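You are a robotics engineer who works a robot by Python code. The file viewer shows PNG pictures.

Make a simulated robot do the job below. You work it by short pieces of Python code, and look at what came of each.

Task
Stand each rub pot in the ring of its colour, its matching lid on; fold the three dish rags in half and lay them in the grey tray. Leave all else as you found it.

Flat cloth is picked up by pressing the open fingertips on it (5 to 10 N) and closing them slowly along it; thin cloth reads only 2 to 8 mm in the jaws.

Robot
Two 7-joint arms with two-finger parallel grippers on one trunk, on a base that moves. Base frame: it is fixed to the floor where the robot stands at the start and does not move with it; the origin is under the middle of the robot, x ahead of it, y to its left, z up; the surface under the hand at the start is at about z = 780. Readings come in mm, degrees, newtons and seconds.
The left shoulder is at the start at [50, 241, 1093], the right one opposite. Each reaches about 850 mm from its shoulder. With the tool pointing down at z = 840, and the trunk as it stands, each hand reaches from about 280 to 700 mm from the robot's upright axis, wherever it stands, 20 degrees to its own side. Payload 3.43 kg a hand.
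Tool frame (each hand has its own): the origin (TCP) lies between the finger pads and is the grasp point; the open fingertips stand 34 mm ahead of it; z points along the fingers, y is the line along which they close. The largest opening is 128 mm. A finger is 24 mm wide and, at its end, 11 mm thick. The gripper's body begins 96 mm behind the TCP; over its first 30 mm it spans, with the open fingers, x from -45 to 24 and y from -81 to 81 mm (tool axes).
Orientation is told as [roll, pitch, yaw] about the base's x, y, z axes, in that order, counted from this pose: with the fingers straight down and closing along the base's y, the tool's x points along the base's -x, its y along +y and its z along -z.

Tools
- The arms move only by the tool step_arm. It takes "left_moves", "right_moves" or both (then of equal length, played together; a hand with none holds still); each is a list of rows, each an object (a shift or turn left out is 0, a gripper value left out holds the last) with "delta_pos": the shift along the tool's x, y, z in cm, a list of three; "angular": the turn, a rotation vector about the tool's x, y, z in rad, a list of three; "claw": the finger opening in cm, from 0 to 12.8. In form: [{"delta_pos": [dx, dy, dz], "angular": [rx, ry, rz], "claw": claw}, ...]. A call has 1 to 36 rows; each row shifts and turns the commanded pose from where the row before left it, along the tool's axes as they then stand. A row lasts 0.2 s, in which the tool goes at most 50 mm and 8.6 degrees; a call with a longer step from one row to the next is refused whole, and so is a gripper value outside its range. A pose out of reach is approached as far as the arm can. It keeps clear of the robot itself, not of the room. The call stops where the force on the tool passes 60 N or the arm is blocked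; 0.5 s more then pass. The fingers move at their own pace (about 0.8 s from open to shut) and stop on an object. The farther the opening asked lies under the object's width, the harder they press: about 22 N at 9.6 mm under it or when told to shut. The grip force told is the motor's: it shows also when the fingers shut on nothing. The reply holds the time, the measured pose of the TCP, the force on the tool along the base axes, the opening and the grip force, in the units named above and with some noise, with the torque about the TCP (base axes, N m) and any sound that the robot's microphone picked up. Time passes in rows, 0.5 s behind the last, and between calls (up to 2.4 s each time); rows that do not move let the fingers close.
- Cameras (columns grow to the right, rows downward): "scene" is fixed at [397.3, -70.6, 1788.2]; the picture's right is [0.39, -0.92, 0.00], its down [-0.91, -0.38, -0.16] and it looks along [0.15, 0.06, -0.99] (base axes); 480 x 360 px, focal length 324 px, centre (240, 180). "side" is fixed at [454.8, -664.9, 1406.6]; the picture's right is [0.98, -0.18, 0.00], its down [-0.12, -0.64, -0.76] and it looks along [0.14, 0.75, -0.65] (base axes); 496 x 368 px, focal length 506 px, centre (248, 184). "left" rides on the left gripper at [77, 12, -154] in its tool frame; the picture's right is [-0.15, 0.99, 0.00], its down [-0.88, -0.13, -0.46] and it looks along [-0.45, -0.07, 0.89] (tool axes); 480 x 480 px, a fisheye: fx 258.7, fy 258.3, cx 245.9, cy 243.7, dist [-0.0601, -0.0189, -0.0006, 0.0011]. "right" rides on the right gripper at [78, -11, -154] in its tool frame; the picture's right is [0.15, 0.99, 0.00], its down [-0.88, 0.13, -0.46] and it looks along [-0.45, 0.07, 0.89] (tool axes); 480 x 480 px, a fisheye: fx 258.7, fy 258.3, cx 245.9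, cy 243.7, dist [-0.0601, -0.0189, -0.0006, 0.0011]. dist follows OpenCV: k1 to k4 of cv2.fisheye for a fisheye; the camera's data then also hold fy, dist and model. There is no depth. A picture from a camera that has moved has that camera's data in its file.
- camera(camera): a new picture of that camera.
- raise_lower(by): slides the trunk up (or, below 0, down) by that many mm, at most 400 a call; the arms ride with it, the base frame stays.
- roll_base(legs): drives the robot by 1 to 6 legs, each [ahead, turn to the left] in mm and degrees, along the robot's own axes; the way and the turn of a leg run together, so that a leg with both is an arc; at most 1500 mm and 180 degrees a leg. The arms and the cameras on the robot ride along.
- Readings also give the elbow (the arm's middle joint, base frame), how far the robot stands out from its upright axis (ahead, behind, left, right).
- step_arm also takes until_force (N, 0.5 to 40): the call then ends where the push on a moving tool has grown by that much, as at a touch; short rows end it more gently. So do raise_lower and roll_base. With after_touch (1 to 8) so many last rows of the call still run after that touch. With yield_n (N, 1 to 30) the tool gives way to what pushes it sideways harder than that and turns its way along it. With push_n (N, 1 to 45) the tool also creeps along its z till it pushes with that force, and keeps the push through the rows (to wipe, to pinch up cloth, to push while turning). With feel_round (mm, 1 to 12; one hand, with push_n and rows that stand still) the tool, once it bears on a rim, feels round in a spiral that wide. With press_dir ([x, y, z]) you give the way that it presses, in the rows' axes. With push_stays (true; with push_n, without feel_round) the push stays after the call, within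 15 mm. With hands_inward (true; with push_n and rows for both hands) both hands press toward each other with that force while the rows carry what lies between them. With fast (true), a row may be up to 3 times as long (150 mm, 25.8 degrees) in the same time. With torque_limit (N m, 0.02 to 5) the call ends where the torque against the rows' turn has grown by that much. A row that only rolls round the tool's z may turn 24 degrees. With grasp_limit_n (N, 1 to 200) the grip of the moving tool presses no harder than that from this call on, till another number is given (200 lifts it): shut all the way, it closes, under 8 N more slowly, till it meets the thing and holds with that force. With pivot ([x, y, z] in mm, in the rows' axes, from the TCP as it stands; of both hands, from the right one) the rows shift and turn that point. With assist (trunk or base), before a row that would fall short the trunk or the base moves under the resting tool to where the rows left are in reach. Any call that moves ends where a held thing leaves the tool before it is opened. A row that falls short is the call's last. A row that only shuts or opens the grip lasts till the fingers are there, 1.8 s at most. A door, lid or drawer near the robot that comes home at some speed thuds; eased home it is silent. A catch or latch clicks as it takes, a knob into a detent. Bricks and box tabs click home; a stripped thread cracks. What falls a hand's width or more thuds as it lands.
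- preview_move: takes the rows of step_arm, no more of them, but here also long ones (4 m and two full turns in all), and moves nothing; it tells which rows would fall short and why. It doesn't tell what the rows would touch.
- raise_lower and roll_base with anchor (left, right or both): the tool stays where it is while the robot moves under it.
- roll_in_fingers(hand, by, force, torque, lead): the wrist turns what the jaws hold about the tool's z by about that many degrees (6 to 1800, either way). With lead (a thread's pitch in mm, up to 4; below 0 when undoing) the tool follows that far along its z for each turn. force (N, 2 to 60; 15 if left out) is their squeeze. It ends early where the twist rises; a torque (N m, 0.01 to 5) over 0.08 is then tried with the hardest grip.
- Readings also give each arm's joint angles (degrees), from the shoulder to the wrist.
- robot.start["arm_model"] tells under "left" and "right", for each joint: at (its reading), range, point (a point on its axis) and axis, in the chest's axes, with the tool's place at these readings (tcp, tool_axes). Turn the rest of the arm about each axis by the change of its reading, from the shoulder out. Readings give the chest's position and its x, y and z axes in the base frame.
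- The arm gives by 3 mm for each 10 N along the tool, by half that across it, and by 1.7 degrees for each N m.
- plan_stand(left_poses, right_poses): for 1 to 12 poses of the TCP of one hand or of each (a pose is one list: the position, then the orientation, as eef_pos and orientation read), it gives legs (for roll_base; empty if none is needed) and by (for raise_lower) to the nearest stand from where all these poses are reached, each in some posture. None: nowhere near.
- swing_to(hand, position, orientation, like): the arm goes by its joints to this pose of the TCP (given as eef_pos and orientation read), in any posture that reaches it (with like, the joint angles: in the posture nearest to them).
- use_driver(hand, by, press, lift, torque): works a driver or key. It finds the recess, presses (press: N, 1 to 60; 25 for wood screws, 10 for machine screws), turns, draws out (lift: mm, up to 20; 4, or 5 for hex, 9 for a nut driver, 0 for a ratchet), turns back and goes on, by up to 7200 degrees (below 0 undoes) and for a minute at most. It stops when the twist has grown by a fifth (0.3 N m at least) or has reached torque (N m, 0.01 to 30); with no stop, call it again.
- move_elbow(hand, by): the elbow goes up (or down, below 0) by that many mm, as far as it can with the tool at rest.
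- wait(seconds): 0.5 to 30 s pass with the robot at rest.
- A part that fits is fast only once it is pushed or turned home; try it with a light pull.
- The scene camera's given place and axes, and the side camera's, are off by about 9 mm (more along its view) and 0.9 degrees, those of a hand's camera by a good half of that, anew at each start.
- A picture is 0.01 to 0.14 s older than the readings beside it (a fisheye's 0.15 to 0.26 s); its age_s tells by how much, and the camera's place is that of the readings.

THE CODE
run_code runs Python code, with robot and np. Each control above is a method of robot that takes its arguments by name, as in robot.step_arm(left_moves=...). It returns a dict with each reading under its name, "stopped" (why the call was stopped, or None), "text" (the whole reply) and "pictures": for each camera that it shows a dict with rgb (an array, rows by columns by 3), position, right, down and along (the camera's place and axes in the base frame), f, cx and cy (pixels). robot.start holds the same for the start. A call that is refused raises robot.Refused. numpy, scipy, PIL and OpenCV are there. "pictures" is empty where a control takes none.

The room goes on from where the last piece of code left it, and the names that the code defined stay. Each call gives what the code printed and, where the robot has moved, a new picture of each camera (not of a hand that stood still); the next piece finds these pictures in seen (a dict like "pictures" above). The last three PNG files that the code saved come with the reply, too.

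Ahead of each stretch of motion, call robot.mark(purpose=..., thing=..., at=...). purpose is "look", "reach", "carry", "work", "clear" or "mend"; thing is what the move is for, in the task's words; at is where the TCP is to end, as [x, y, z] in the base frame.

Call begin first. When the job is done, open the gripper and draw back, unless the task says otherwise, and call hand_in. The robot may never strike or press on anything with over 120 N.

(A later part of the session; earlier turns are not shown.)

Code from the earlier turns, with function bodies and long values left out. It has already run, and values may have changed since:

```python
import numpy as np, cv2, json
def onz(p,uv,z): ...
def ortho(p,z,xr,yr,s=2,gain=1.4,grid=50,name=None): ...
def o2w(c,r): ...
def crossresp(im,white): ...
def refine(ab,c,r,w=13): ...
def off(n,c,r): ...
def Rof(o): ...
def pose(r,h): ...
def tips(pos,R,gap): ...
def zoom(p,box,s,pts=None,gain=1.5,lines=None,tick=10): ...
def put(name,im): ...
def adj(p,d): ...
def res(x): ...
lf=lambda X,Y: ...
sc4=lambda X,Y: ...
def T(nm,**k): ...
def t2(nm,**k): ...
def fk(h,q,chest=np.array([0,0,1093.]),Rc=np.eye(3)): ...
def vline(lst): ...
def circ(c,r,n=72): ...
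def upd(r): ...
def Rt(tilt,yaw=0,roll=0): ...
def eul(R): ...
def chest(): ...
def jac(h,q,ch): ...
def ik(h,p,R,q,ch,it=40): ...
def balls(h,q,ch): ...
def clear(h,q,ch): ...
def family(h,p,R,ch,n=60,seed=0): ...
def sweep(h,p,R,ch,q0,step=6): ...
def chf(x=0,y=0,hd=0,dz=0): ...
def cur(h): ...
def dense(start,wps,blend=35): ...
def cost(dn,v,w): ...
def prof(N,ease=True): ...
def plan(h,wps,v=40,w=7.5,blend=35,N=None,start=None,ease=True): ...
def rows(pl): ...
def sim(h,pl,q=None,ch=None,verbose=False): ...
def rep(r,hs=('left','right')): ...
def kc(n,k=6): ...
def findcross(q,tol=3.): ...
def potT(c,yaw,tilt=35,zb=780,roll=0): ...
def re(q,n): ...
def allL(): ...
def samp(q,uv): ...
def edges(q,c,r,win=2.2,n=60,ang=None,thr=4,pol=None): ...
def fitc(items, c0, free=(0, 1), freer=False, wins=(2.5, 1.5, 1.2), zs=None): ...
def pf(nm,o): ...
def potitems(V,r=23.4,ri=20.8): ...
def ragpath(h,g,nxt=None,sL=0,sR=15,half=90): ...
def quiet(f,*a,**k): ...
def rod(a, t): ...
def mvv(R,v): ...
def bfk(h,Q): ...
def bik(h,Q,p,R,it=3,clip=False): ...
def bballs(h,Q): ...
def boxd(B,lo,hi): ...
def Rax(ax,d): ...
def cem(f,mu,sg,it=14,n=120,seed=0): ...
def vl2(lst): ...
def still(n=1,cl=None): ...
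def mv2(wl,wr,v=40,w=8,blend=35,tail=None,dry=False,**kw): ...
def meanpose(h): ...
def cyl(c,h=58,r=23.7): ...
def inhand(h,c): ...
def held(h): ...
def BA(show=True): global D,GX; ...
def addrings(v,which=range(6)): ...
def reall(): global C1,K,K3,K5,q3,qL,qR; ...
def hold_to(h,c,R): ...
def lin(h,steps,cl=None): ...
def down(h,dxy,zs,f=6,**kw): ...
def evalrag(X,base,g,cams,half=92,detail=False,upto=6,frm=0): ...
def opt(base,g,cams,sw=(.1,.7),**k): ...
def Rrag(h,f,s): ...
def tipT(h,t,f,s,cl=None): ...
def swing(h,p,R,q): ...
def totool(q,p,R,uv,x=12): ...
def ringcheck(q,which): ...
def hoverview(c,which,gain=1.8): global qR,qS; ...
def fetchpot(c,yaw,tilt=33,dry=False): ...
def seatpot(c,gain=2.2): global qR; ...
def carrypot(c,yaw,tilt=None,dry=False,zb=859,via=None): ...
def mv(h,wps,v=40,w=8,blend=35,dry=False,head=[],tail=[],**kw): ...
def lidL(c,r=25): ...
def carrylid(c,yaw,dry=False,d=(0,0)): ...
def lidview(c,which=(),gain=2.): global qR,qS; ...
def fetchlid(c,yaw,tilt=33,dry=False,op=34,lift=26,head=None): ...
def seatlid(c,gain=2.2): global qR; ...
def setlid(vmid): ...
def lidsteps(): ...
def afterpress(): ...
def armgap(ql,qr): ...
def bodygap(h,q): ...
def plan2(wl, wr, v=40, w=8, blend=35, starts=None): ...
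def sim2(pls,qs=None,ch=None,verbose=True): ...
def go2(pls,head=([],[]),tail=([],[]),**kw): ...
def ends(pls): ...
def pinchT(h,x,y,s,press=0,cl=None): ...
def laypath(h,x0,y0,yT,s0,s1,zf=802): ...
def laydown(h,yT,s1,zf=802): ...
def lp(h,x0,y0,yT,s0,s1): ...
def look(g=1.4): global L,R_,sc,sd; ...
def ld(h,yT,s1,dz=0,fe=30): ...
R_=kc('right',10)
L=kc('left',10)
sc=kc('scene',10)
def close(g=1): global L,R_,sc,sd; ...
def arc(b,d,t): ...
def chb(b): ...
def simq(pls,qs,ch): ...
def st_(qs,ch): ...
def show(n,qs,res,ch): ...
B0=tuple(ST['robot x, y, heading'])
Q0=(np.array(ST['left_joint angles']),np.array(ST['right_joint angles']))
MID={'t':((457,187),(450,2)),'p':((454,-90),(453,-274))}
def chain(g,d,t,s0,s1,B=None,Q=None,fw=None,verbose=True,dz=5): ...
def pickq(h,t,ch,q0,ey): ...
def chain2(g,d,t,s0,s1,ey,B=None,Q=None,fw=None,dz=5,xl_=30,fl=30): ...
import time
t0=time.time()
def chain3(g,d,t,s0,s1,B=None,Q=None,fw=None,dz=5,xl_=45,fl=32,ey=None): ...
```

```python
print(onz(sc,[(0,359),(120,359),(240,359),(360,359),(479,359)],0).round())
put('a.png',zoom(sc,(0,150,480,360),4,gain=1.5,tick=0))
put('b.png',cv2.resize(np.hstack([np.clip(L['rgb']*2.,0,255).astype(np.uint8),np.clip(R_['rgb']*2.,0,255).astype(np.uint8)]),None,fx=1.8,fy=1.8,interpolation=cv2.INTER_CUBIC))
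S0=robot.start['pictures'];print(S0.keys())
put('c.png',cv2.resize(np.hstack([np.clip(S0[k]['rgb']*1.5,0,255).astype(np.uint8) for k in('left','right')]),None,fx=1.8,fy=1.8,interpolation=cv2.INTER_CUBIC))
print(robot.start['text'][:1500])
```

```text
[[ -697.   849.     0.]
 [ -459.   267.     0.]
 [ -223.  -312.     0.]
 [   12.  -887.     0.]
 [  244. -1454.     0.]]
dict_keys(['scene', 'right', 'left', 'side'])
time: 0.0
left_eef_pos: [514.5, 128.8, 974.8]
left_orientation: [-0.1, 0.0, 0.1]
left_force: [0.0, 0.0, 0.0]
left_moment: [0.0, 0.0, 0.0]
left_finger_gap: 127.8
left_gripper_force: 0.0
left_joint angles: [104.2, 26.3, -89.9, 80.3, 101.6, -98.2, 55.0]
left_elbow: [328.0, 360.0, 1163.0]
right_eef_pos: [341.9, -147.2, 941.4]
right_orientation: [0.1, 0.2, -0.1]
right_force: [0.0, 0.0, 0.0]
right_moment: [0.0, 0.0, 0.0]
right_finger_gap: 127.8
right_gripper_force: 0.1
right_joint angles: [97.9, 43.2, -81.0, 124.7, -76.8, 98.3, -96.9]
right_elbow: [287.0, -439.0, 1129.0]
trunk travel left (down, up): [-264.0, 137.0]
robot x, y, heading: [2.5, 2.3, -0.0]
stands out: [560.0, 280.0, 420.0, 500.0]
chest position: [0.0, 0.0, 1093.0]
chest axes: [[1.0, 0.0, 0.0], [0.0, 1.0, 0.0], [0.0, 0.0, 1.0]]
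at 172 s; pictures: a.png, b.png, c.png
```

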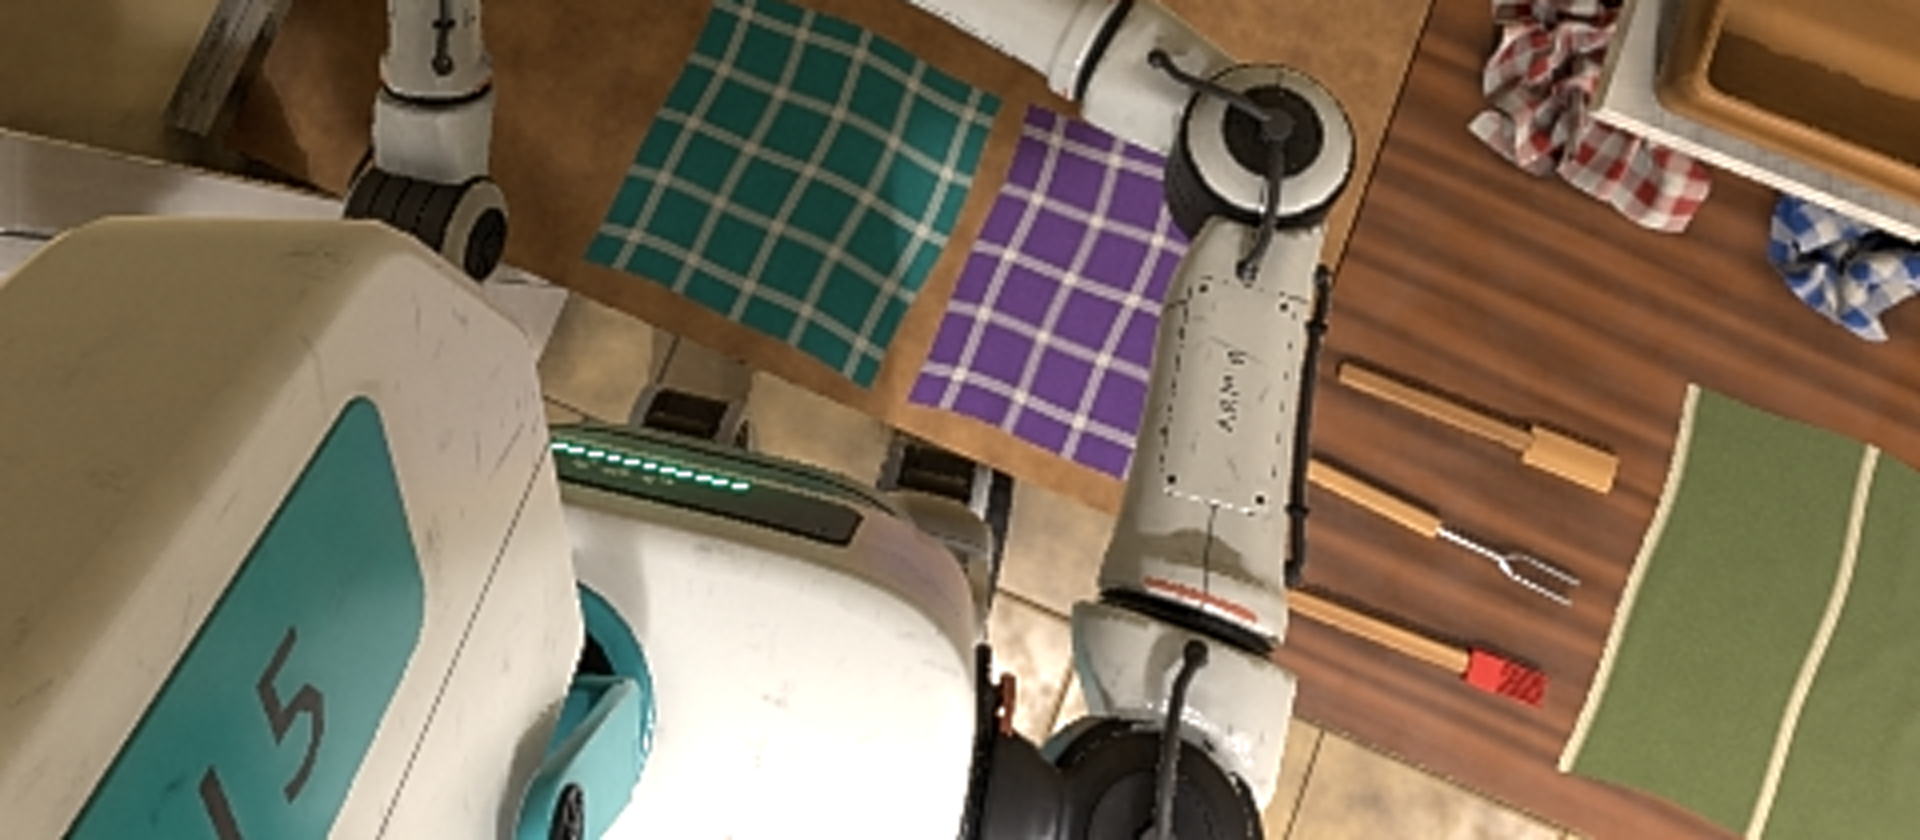

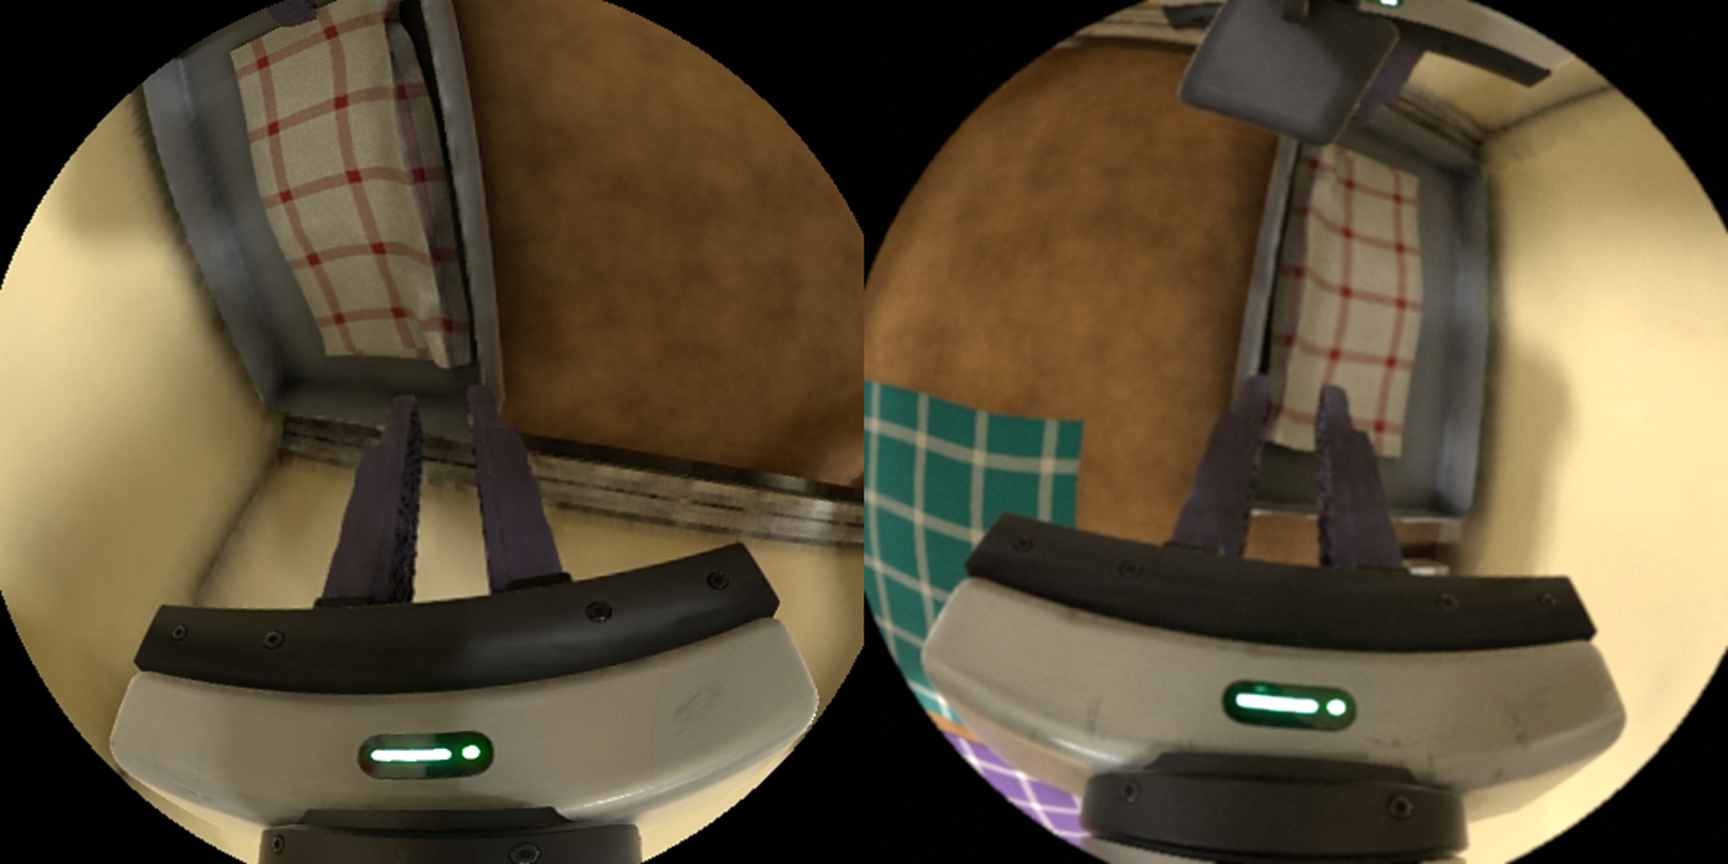

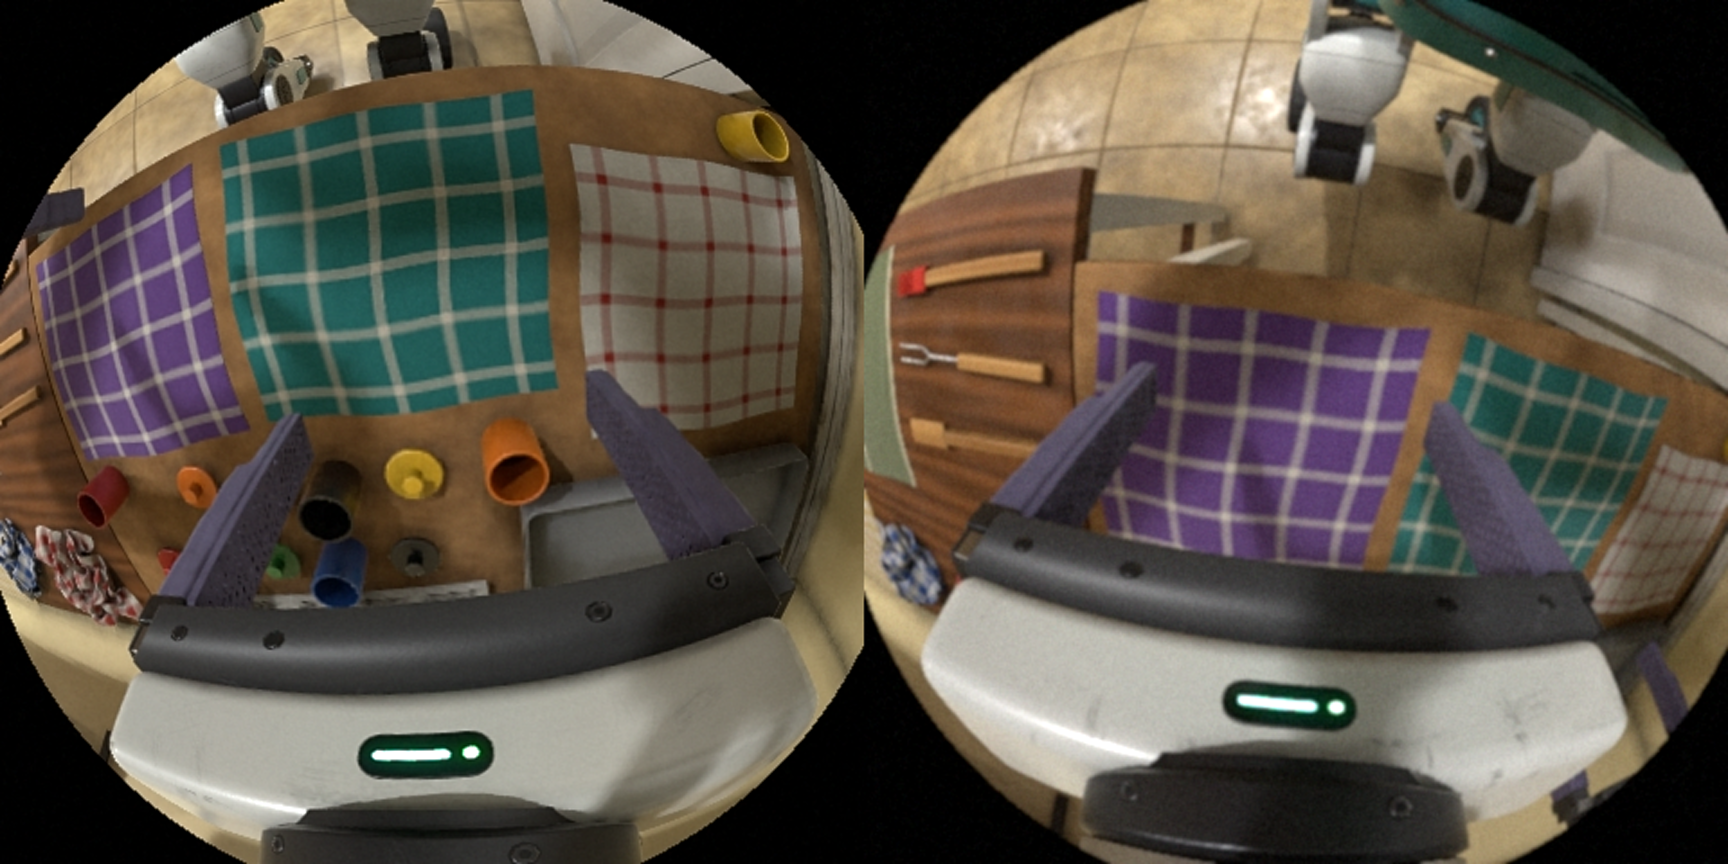

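```python
robot.mark(purpose='reach',thing='teal dish rag',at=[457,187,822])
r=rep(robot.roll_base(legs=[[-190,-9]]));print(r['robot x, y, heading'])
for h in('left','right'):
    p,R=cur(h);print(h,(p+34*R[:,2]).round(1))
sc=kc('scene',8);sd=kc('side',8);L=kc('left',4);R_=kc('right',4)
put('a.png',np.hstack([ortho(q,781,(300,620),(-70,250),2.8,1.8,50) for q in(R_,sd)]))
```

```text
t 173.9 stopped None chest [-54.7, -7.0, 1224.5]
  left [526.6, 302.9, 903.9] [-23.4, -18.5, 88.7] F [-1.8, 0.5, -1.1] gap 21.4 0.0 q [30.6, -3.1, 2.1, 91.4, -19.4, -95.9, 76.4] el [166.0, 222.0, 968.0] (108, 'elbow-handle')
  right [498.0, 115.3, 902.5] [24.6, 25.5, -87.9] F [-1.5, -2.1, 0.1] gap 21.8 0.0 q [74.8, 6.7, -93.0, 77.5, -123.5, 52.1, -5.4] el [298.0, -259.0, 1142.0] (165, 'body-table')
[-57.7, -8.6, 0.8]
left [540.3 312.5 874.3]
right [511.7 129.1 874.6]
at 174 s; pictures: scene, right, left, side, a.png
```

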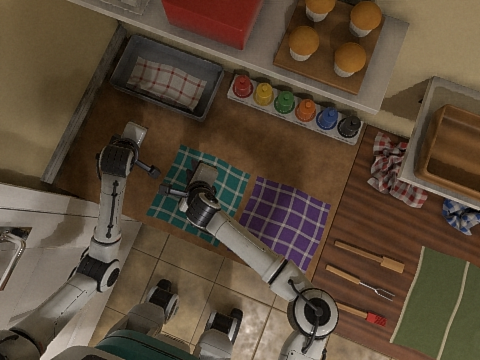

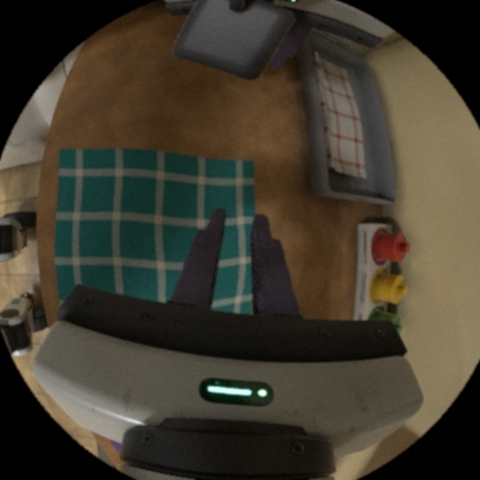

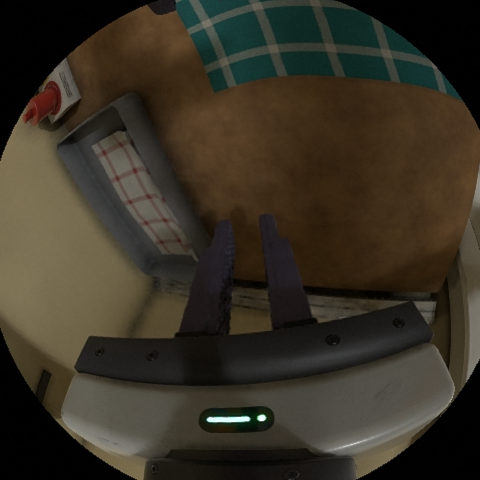

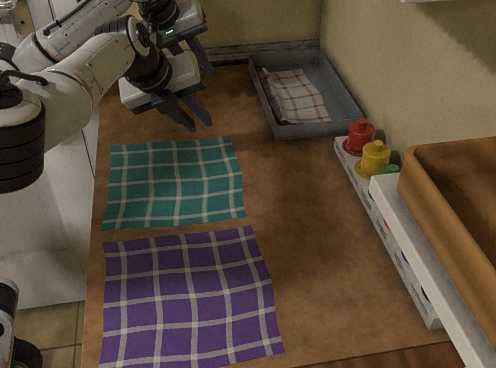

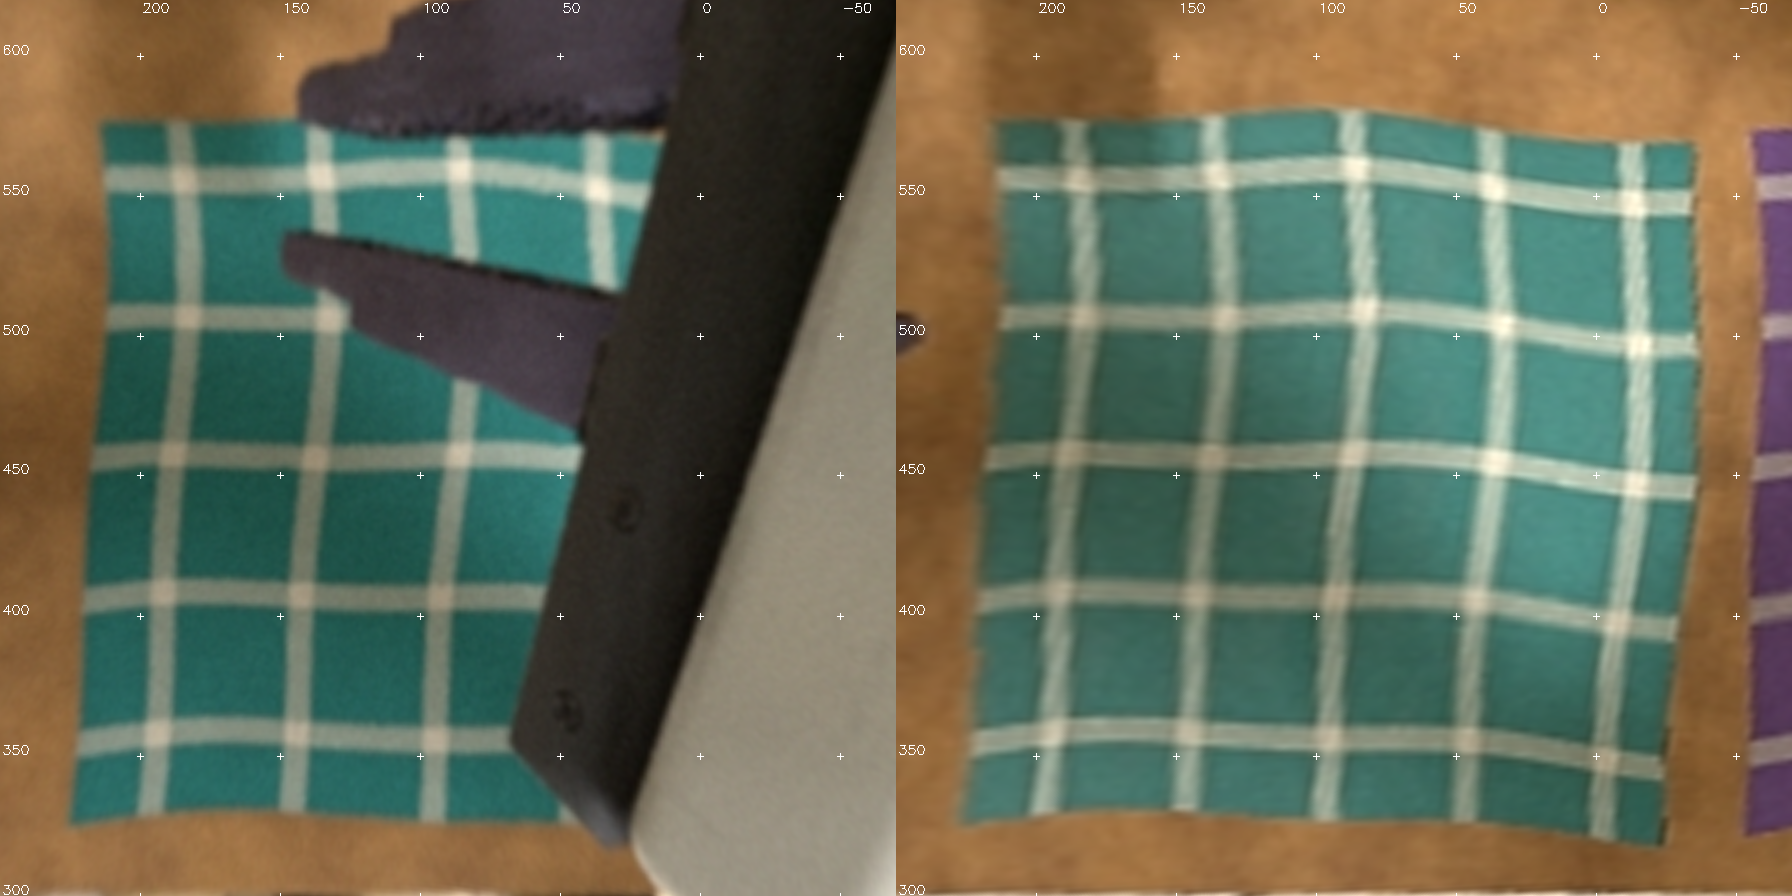

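```python
s0=(2,21);OPEN=46
TL=pinchT('left',455.5,183,s0[0],3.4);TR=pinchT('right',448.5,4,s0[1],3.8)
def appr(h,T_,x,y,s,dy=22):
    return [tipT(h,(x+14,y+dy,828),7,s,OPEN)+(30,),pinchT(h,x,y,s,-7)]
P5=plan2(appr('left',TL,455.5,183,s0[0]),appr('right',TR,448.5,4,s0[1]),v=30,w=6)
qs=sim2(P5)
```

```text
[534. 304. 870.] sp 185 L [ 31  -4   2  91 -19 -97  77] [166. 217. 968.] (112, 'elbow-handle') 43 R [  75    8  -93   78 -122   52   -7] (163, 'body-table') 139 29 0
[522. 285. 862.] sp 184 L [  31   -6    3   91  -19 -100   78] [167. 208. 969.] (121, 'elbow-handle') 37 R [  75   10  -93   79 -117   53  -11] (161, 'body-table') 145 27 0
[505. 259. 851.] sp 182 L [  31   -8    3   91  -19 -104   79] [166. 195. 971.] (134, 'elbow-handle') 29 R [  74   14  -93   81 -112   54  -17] (157, 'body-table') 152 27 0
[488. 233. 840.] sp 181 L [  31  -11    4   90  -18 -107   81] [165. 182. 972.] (143, 'upper-handle') 21 R [  74   17  -93   81 -106   56  -22] (153, 'body-table') 158 30 0
[472. 209. 825.] sp 179 L [  31  -13    5   88  -18 -110   83] [164. 171. 974.] (149, 'upper-handle') 14 R [  73   19  -93   80 -101   57  -28] (146, 'body-table') 162 33 0
[462. 193. 806.] sp 179 L [  31  -14    6   83  -18 -110   84] [164. 165. 976.] (141, 'body-table') 11 R [ 71  20 -92  78 -97  58 -33] (131, 'box-table') 163 35 0
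[457. 186. 793.] sp 179 L [  31  -14    6   80  -18 -109   85] [165. 162. 977.] (130, 'body-table') 11 R [ 70  20 -92  76 -95  59 -35] (119, 'box-table') 163 36 0
[456. 183. 788.] sp 179 L [  31  -15    6   79  -18 -109   86] [166. 161. 978.] (126, 'body-table') 12 R [ 70  20 -92  75 -94  59 -37] (115, 'box-table') 162 36 0
at 174 s; pictures: none, as the robot has not moved
```

```python
def presstail(pl,T_,fr=(.4,.3,.2,.1)):
    p,R,_=pl[1][-1];d=T_[0]-p
    return [dict(delta_pos=[float(x) for x in R.T@(d*f)/10],angular=[0,0,0]) for f in fr]+still(3)
robot.mark(purpose='reach',thing='teal dish rag',at=[float(v) for v in TL[0]])
r=go2(P5,tail=(presstail(P5[0],TL),presstail(P5[1],TR)))
for h,t in(('left',TL),('right',TR)):print(h,'cmd-meas',(t[0]-cur(h)[0]).round(1))
look()
```

```text
t 177.0 stopped None chest [-56.5, -7.3, 1224.5]
  left [455.3, 181.4, 815.3] [-0.1, -1.9, 90.1] F [-1.0, 0.7, 7.0] gap 45.6 0.0 q [31.2, -15.0, 6.5, 77.7, -19.0, -107.4, 85.5] el [165.0, 159.0, 978.0] (119, 'body-table')
  right [448.3, -8.7, 817.0] [0.0, 21.4, -90.0] F [-1.2, -0.7, 8.4] gap 45.6 0.0 q [68.2, 19.7, -91.3, 73.7, -94.2, 58.7, -37.9] el [277.0, -328.0, 1113.0] (107, 'box-table')
  NOTE ["left joints allow a turn about the tool's z of: [300.0, -20.0]", "right joints allow a turn about the tool's z of: [210.0, -130.0]"]
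   left tip [455.4 182.5 781.3] err [-0.2 -0.4 -6.9]
   right tip [448.3   3.7 785.3] err [-0.2 -0.5 -6.8]
left cmd-meas [ 0.2  0.4 -3.5]
right cmd-meas [ 0.2  0.5 -4. ]
at 177 s; pictures: scene, right, left, side, a.png, b.png
```

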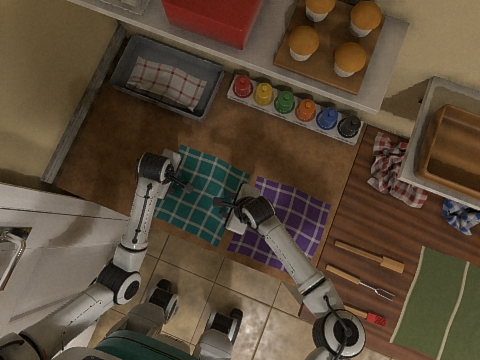

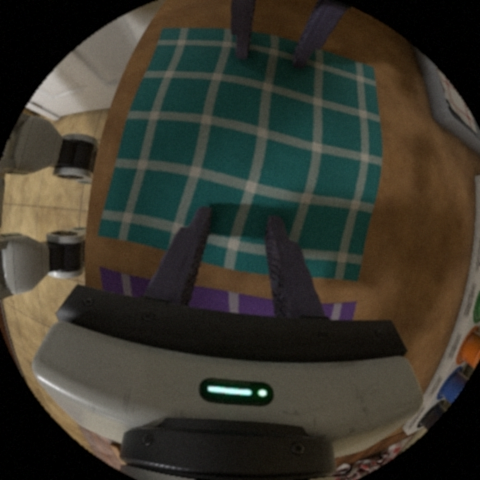

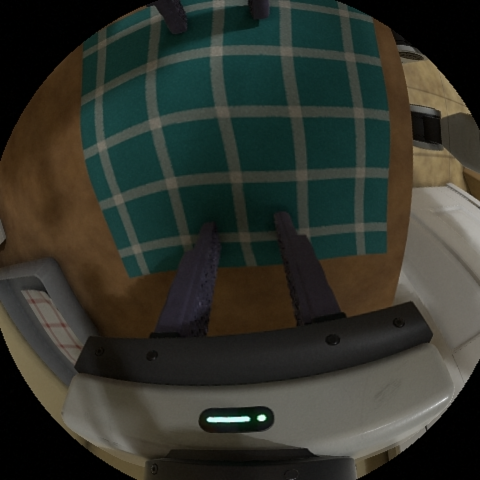

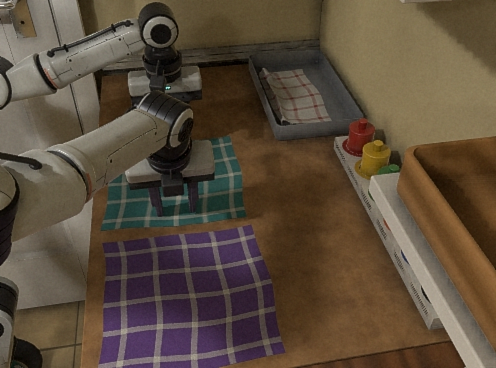

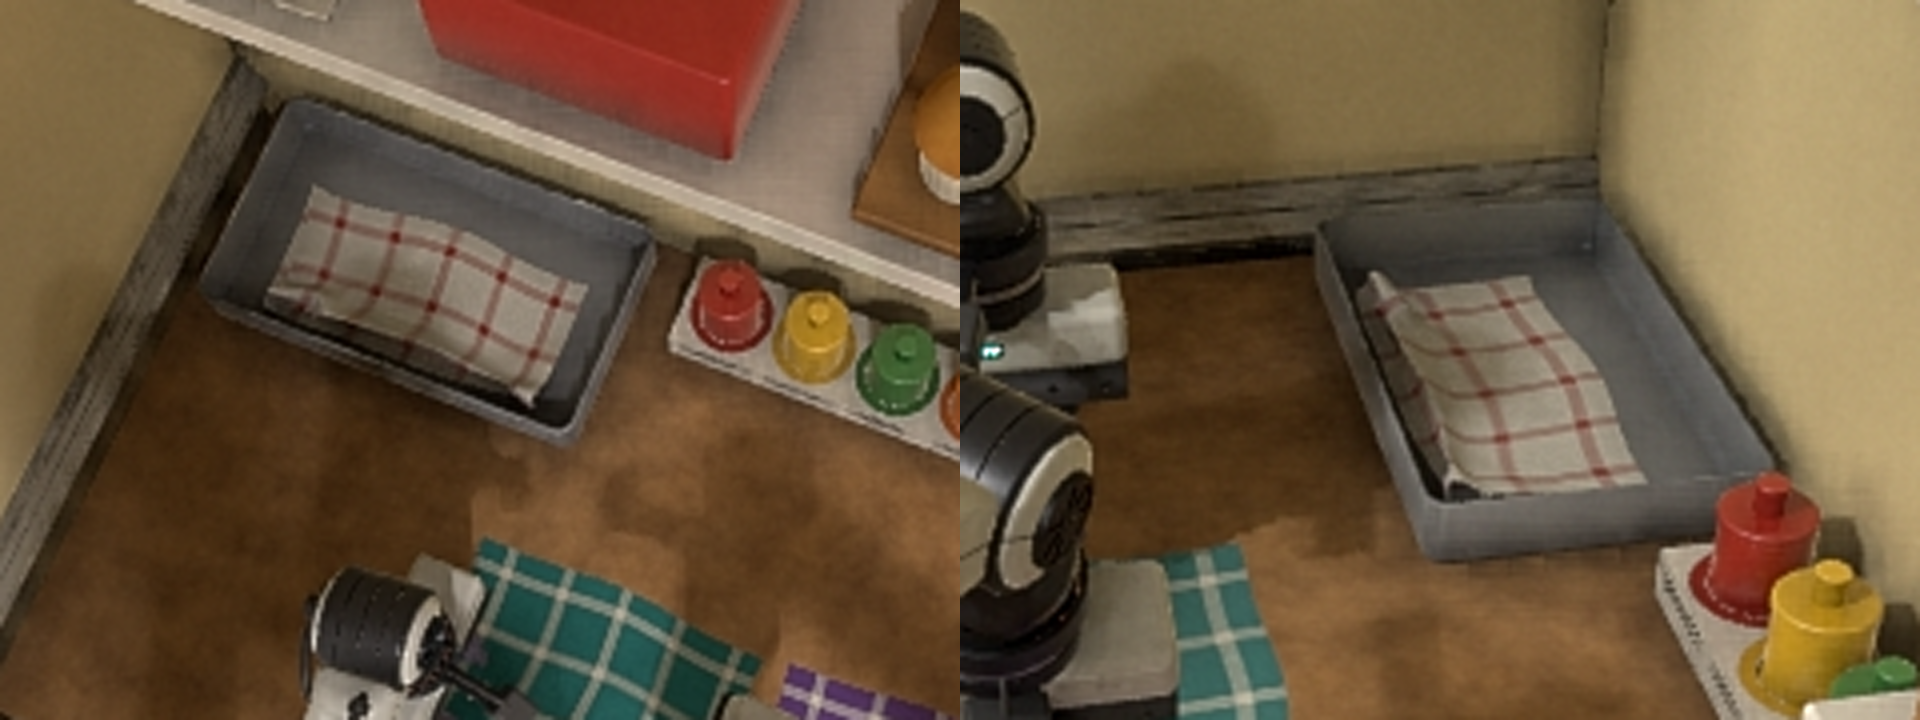

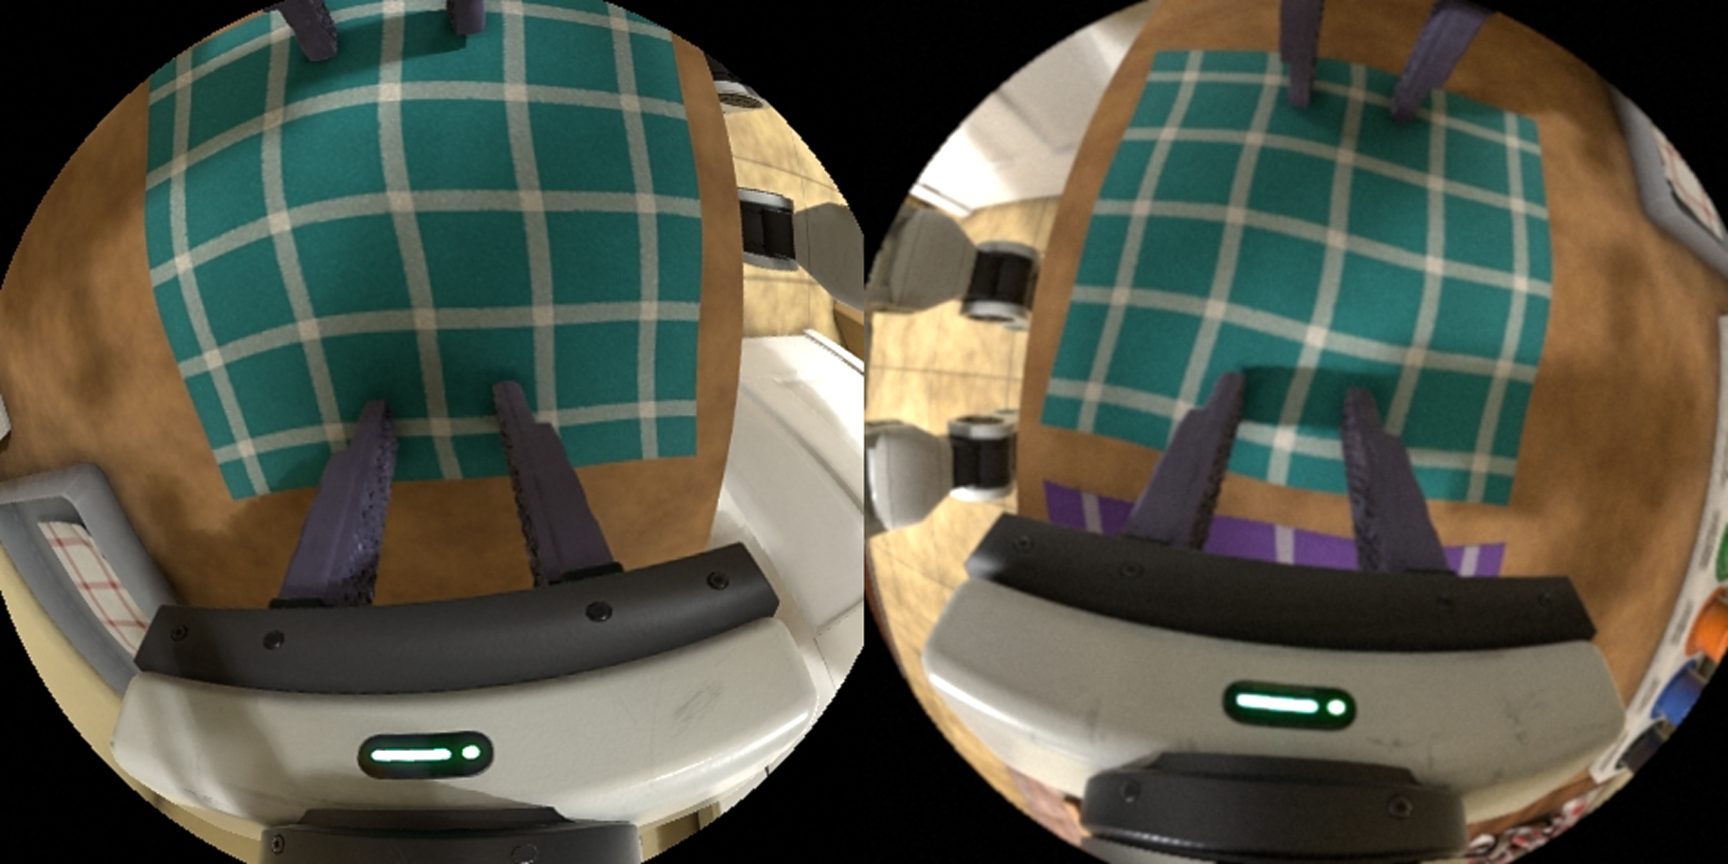

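```python
robot.mark(purpose='work',thing='teal dish rag',at=[float(v) for v in TL[0]])
seq=[38,30,22,14,0]
cm=[x for c in seq for x in still(1,c)]+still(1)
r=rep(robot.step_arm(left_moves=cm,right_moves=cm,grasp_limit_n=200))
for h,t in(('left',TL),('right',TR)):print(h,'cmd-meas',(t[0]-cur(h)[0]).round(1))
L=kc('left',3);R_=kc('right',3)
put('b.png',cv2.resize(np.hstack([np.clip(L['rgb']*1.7,0,255).astype(np.uint8),np.clip(R_['rgb']*1.7,0,255).astype(np.uint8)]),None,fx=1.8,fy=1.8,interpolation=cv2.INTER_CUBIC))
```

```text
t 184.2 stopped None chest [-56.4, -7.3, 1224.5]
  left [455.1, 181.3, 815.3] [-0.3, -2.0, 90.0] F [-0.3, -0.7, 6.2] gap 6.1 2.7 q [31.0, -15.1, 6.3, 77.9, -19.1, -107.3, 85.5] el [164.0, 159.0, 978.0] (119, 'body-table')
  right [448.3, -8.2, 817.5] [0.2, 21.4, -89.8] F [-0.9, -0.2, 8.7] gap 8.2 4.5 q [68.3, 19.7, -91.4, 74.0, -94.5, 58.7, -37.7] el [277.0, -329.0, 1114.0] (108, 'box-table')
  NOTE ["left joints allow a turn about the tool's z of: [300.0, -20.0]", "right joints allow a turn about the tool's z of: [210.0, -130.0]"]
left cmd-meas [ 0.4  0.5 -3.5]
right cmd-meas [ 0.2  0.  -4.5]
at 184 s; pictures: scene, right, left, side, b.png
```

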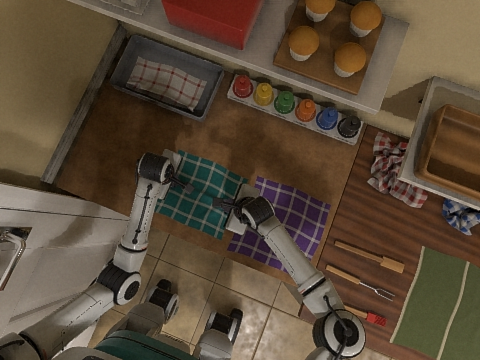

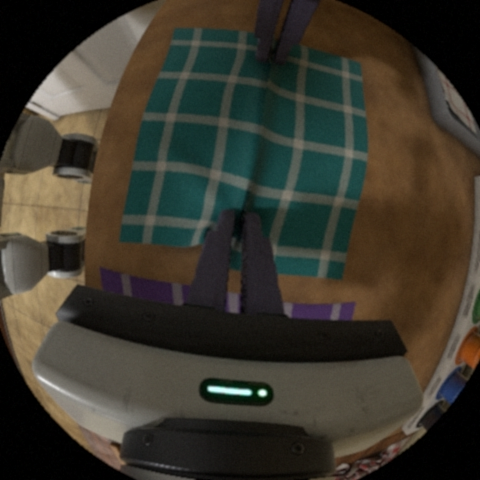

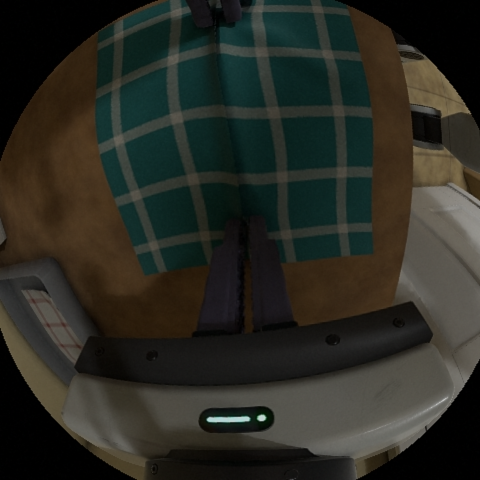

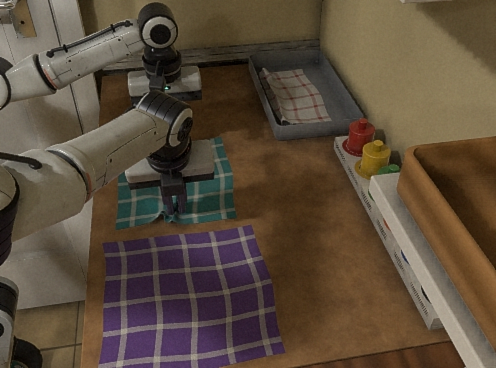

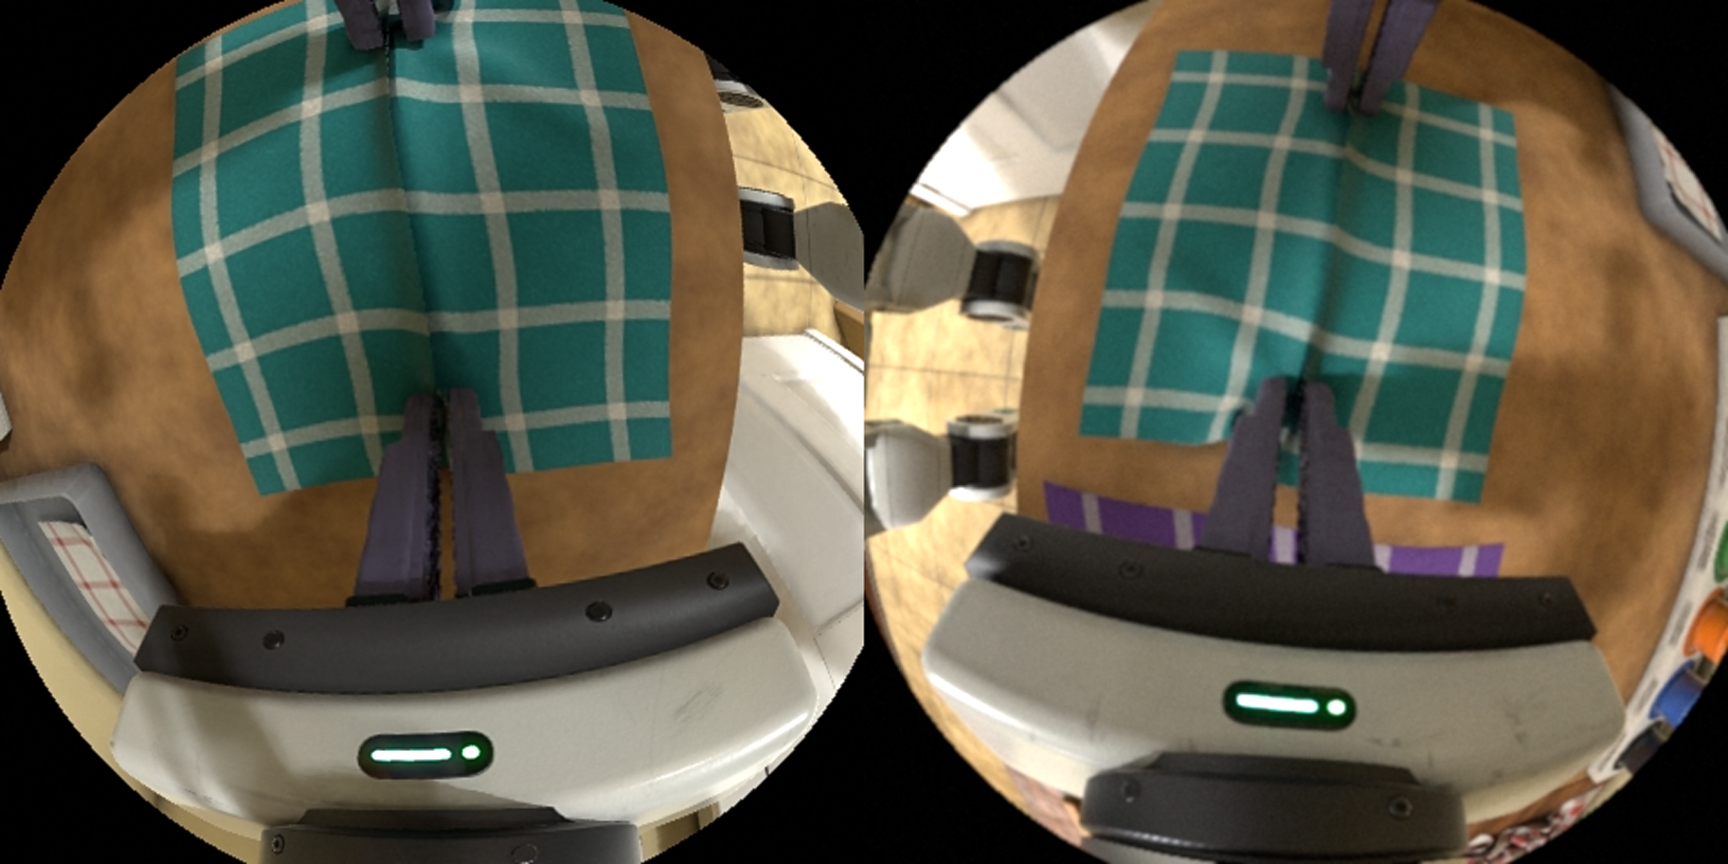

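```python
print(r['text'])
r=rep(robot.wait(seconds=1))
```

```text
time: 184.2
left_eef_pos: [455.1, 181.3, 815.3]
left_orientation: [-0.3, -2.0, 90.0]
left_force: [-0.3, -0.7, 6.2]
left_mean force: [-0.44, -0.56, 6.39]
left_moment: [-0.04, -0.11, 0.08]
left_finger_gap: 6.1
left_gripper_force: 2.7
left_joint angles: [31.0, -15.1, 6.3, 77.9, -19.1, -107.3, 85.5]
left_elbow: [164.0, 159.0, 978.0]
right_eef_pos: [448.3, -8.2, 817.5]
right_orientation: [0.2, 21.4, -89.8]
right_force: [-0.9, -0.2, 8.7]
right_mean force: [-1.25, -0.28, 8.49]
right_moment: [-0.26, -0.25, 0.08]
right_finger_gap: 8.2
right_gripper_force: 4.5
right_joint angles: [68.3, 19.7, -91.4, 74.0, -94.5, 58.7, -37.7]
right_elbow: [277.0, -329.0, 1114.0]
left joints allow a turn about the tool's z of: [300.0, -20.0]
right joints allow a turn about the tool's z of: [210.0, -130.0]
trunk travel left (down, up): [-396.0, 5.0]
robot x, y, heading: [-58.0, -8.6, 0.8]
stands out: [580.0, 280.0, 300.0, 390.0]
chest position: [-56.4, -7.3, 1224.5]
chest axes: [[0.9999, 0.0158, 0.0013], [-0.0158, 0.9999, 0.0003], [-0.0013, -0.0003, 1.0]]
t 185.2 stopped None chest [-56.4, -7.3, 1224.5]
  left [455.1, 181.3, 815.3] [-0.3, -2.0, 90.0] F [-0.3, -0.7, 6.2] gap 6.1 2.9 q [31.0, -15.1, 6.3, 77.9, -19.1, -107.3, 85.5] el [164.0, 159.0, 978.0] (119, 'body-table')
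  right [448.3, -8.2, 817.5] [0.2, 21.4, -89.8] F [-1.0, -0.2, 8.6] gap 8.2 4.9 q [68.3, 19.7, -91.4, 74.0, -94.5, 58.7, -37.7] el [277.0, -329.0, 1114.0] (108, 'box-table')
at 185 s; pictures: scene, side
```

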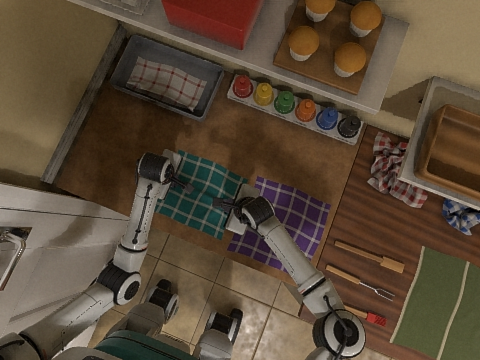

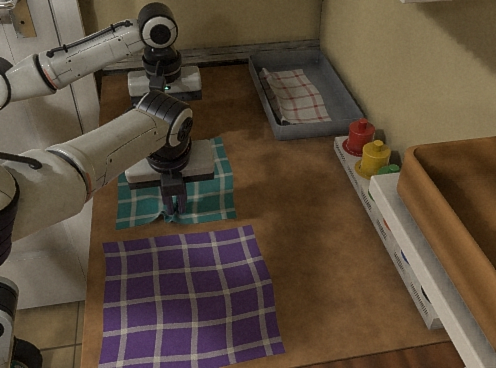

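```python
mk=lambda h:lin(h,[(0,0,.4)],0.1)+lin(h,[(0,0,.4)],0)+still(3)
r=rep(robot.step_arm(left_moves=mk('left'),right_moves=mk('right')))
TL=(TL[0]+[0,0,.8],)+TL[1:];TR=(TR[0]+[0,0,.8],)+TR[1:]
for h,t in(('left',TL),('right',TR)):print(h,'cmd-meas',(t[0]-cur(h)[0]).round(1))
L=kc('left',3);R_=kc('right',3)
put('b.png',cv2.resize(np.hstack([np.clip(L['rgb']*1.7,0,255).astype(np.uint8),np.clip(R_['rgb']*1.7,0,255).astype(np.uint8)]),None,fx=1.8,fy=1.8,interpolation=cv2.INTER_CUBIC))
```

```text
t 186.3 stopped None chest [-56.3, -7.2, 1224.5]
  left [455.4, 181.1, 815.4] [-0.2, -2.2, 90.0] F [-0.4, -0.1, 4.4] gap 5.8 2.1 q [31.1, -15.1, 6.3, 77.8, -19.2, -107.4, 85.5] el [164.0, 159.0, 978.0] (119, 'body-table')
  right [448.4, -8.0, 817.5] [0.1, 21.3, -89.8] F [-1.7, -1.0, 8.2] gap 8.2 4.9 q [68.3, 19.6, -91.4, 73.8, -94.4, 58.8, -37.7] el [277.0, -328.0, 1114.0] (108, 'box-table')
  NOTE ["left joints allow a turn about the tool's z of: [300.0, -20.0]", "right joints allow a turn about the tool's z of: [210.0, -130.0]"]
left cmd-meas [ 0.1  0.7 -2.8]
right cmd-meas [ 0.1 -0.2 -3.7]
at 186 s; pictures: scene, side, b.png
```

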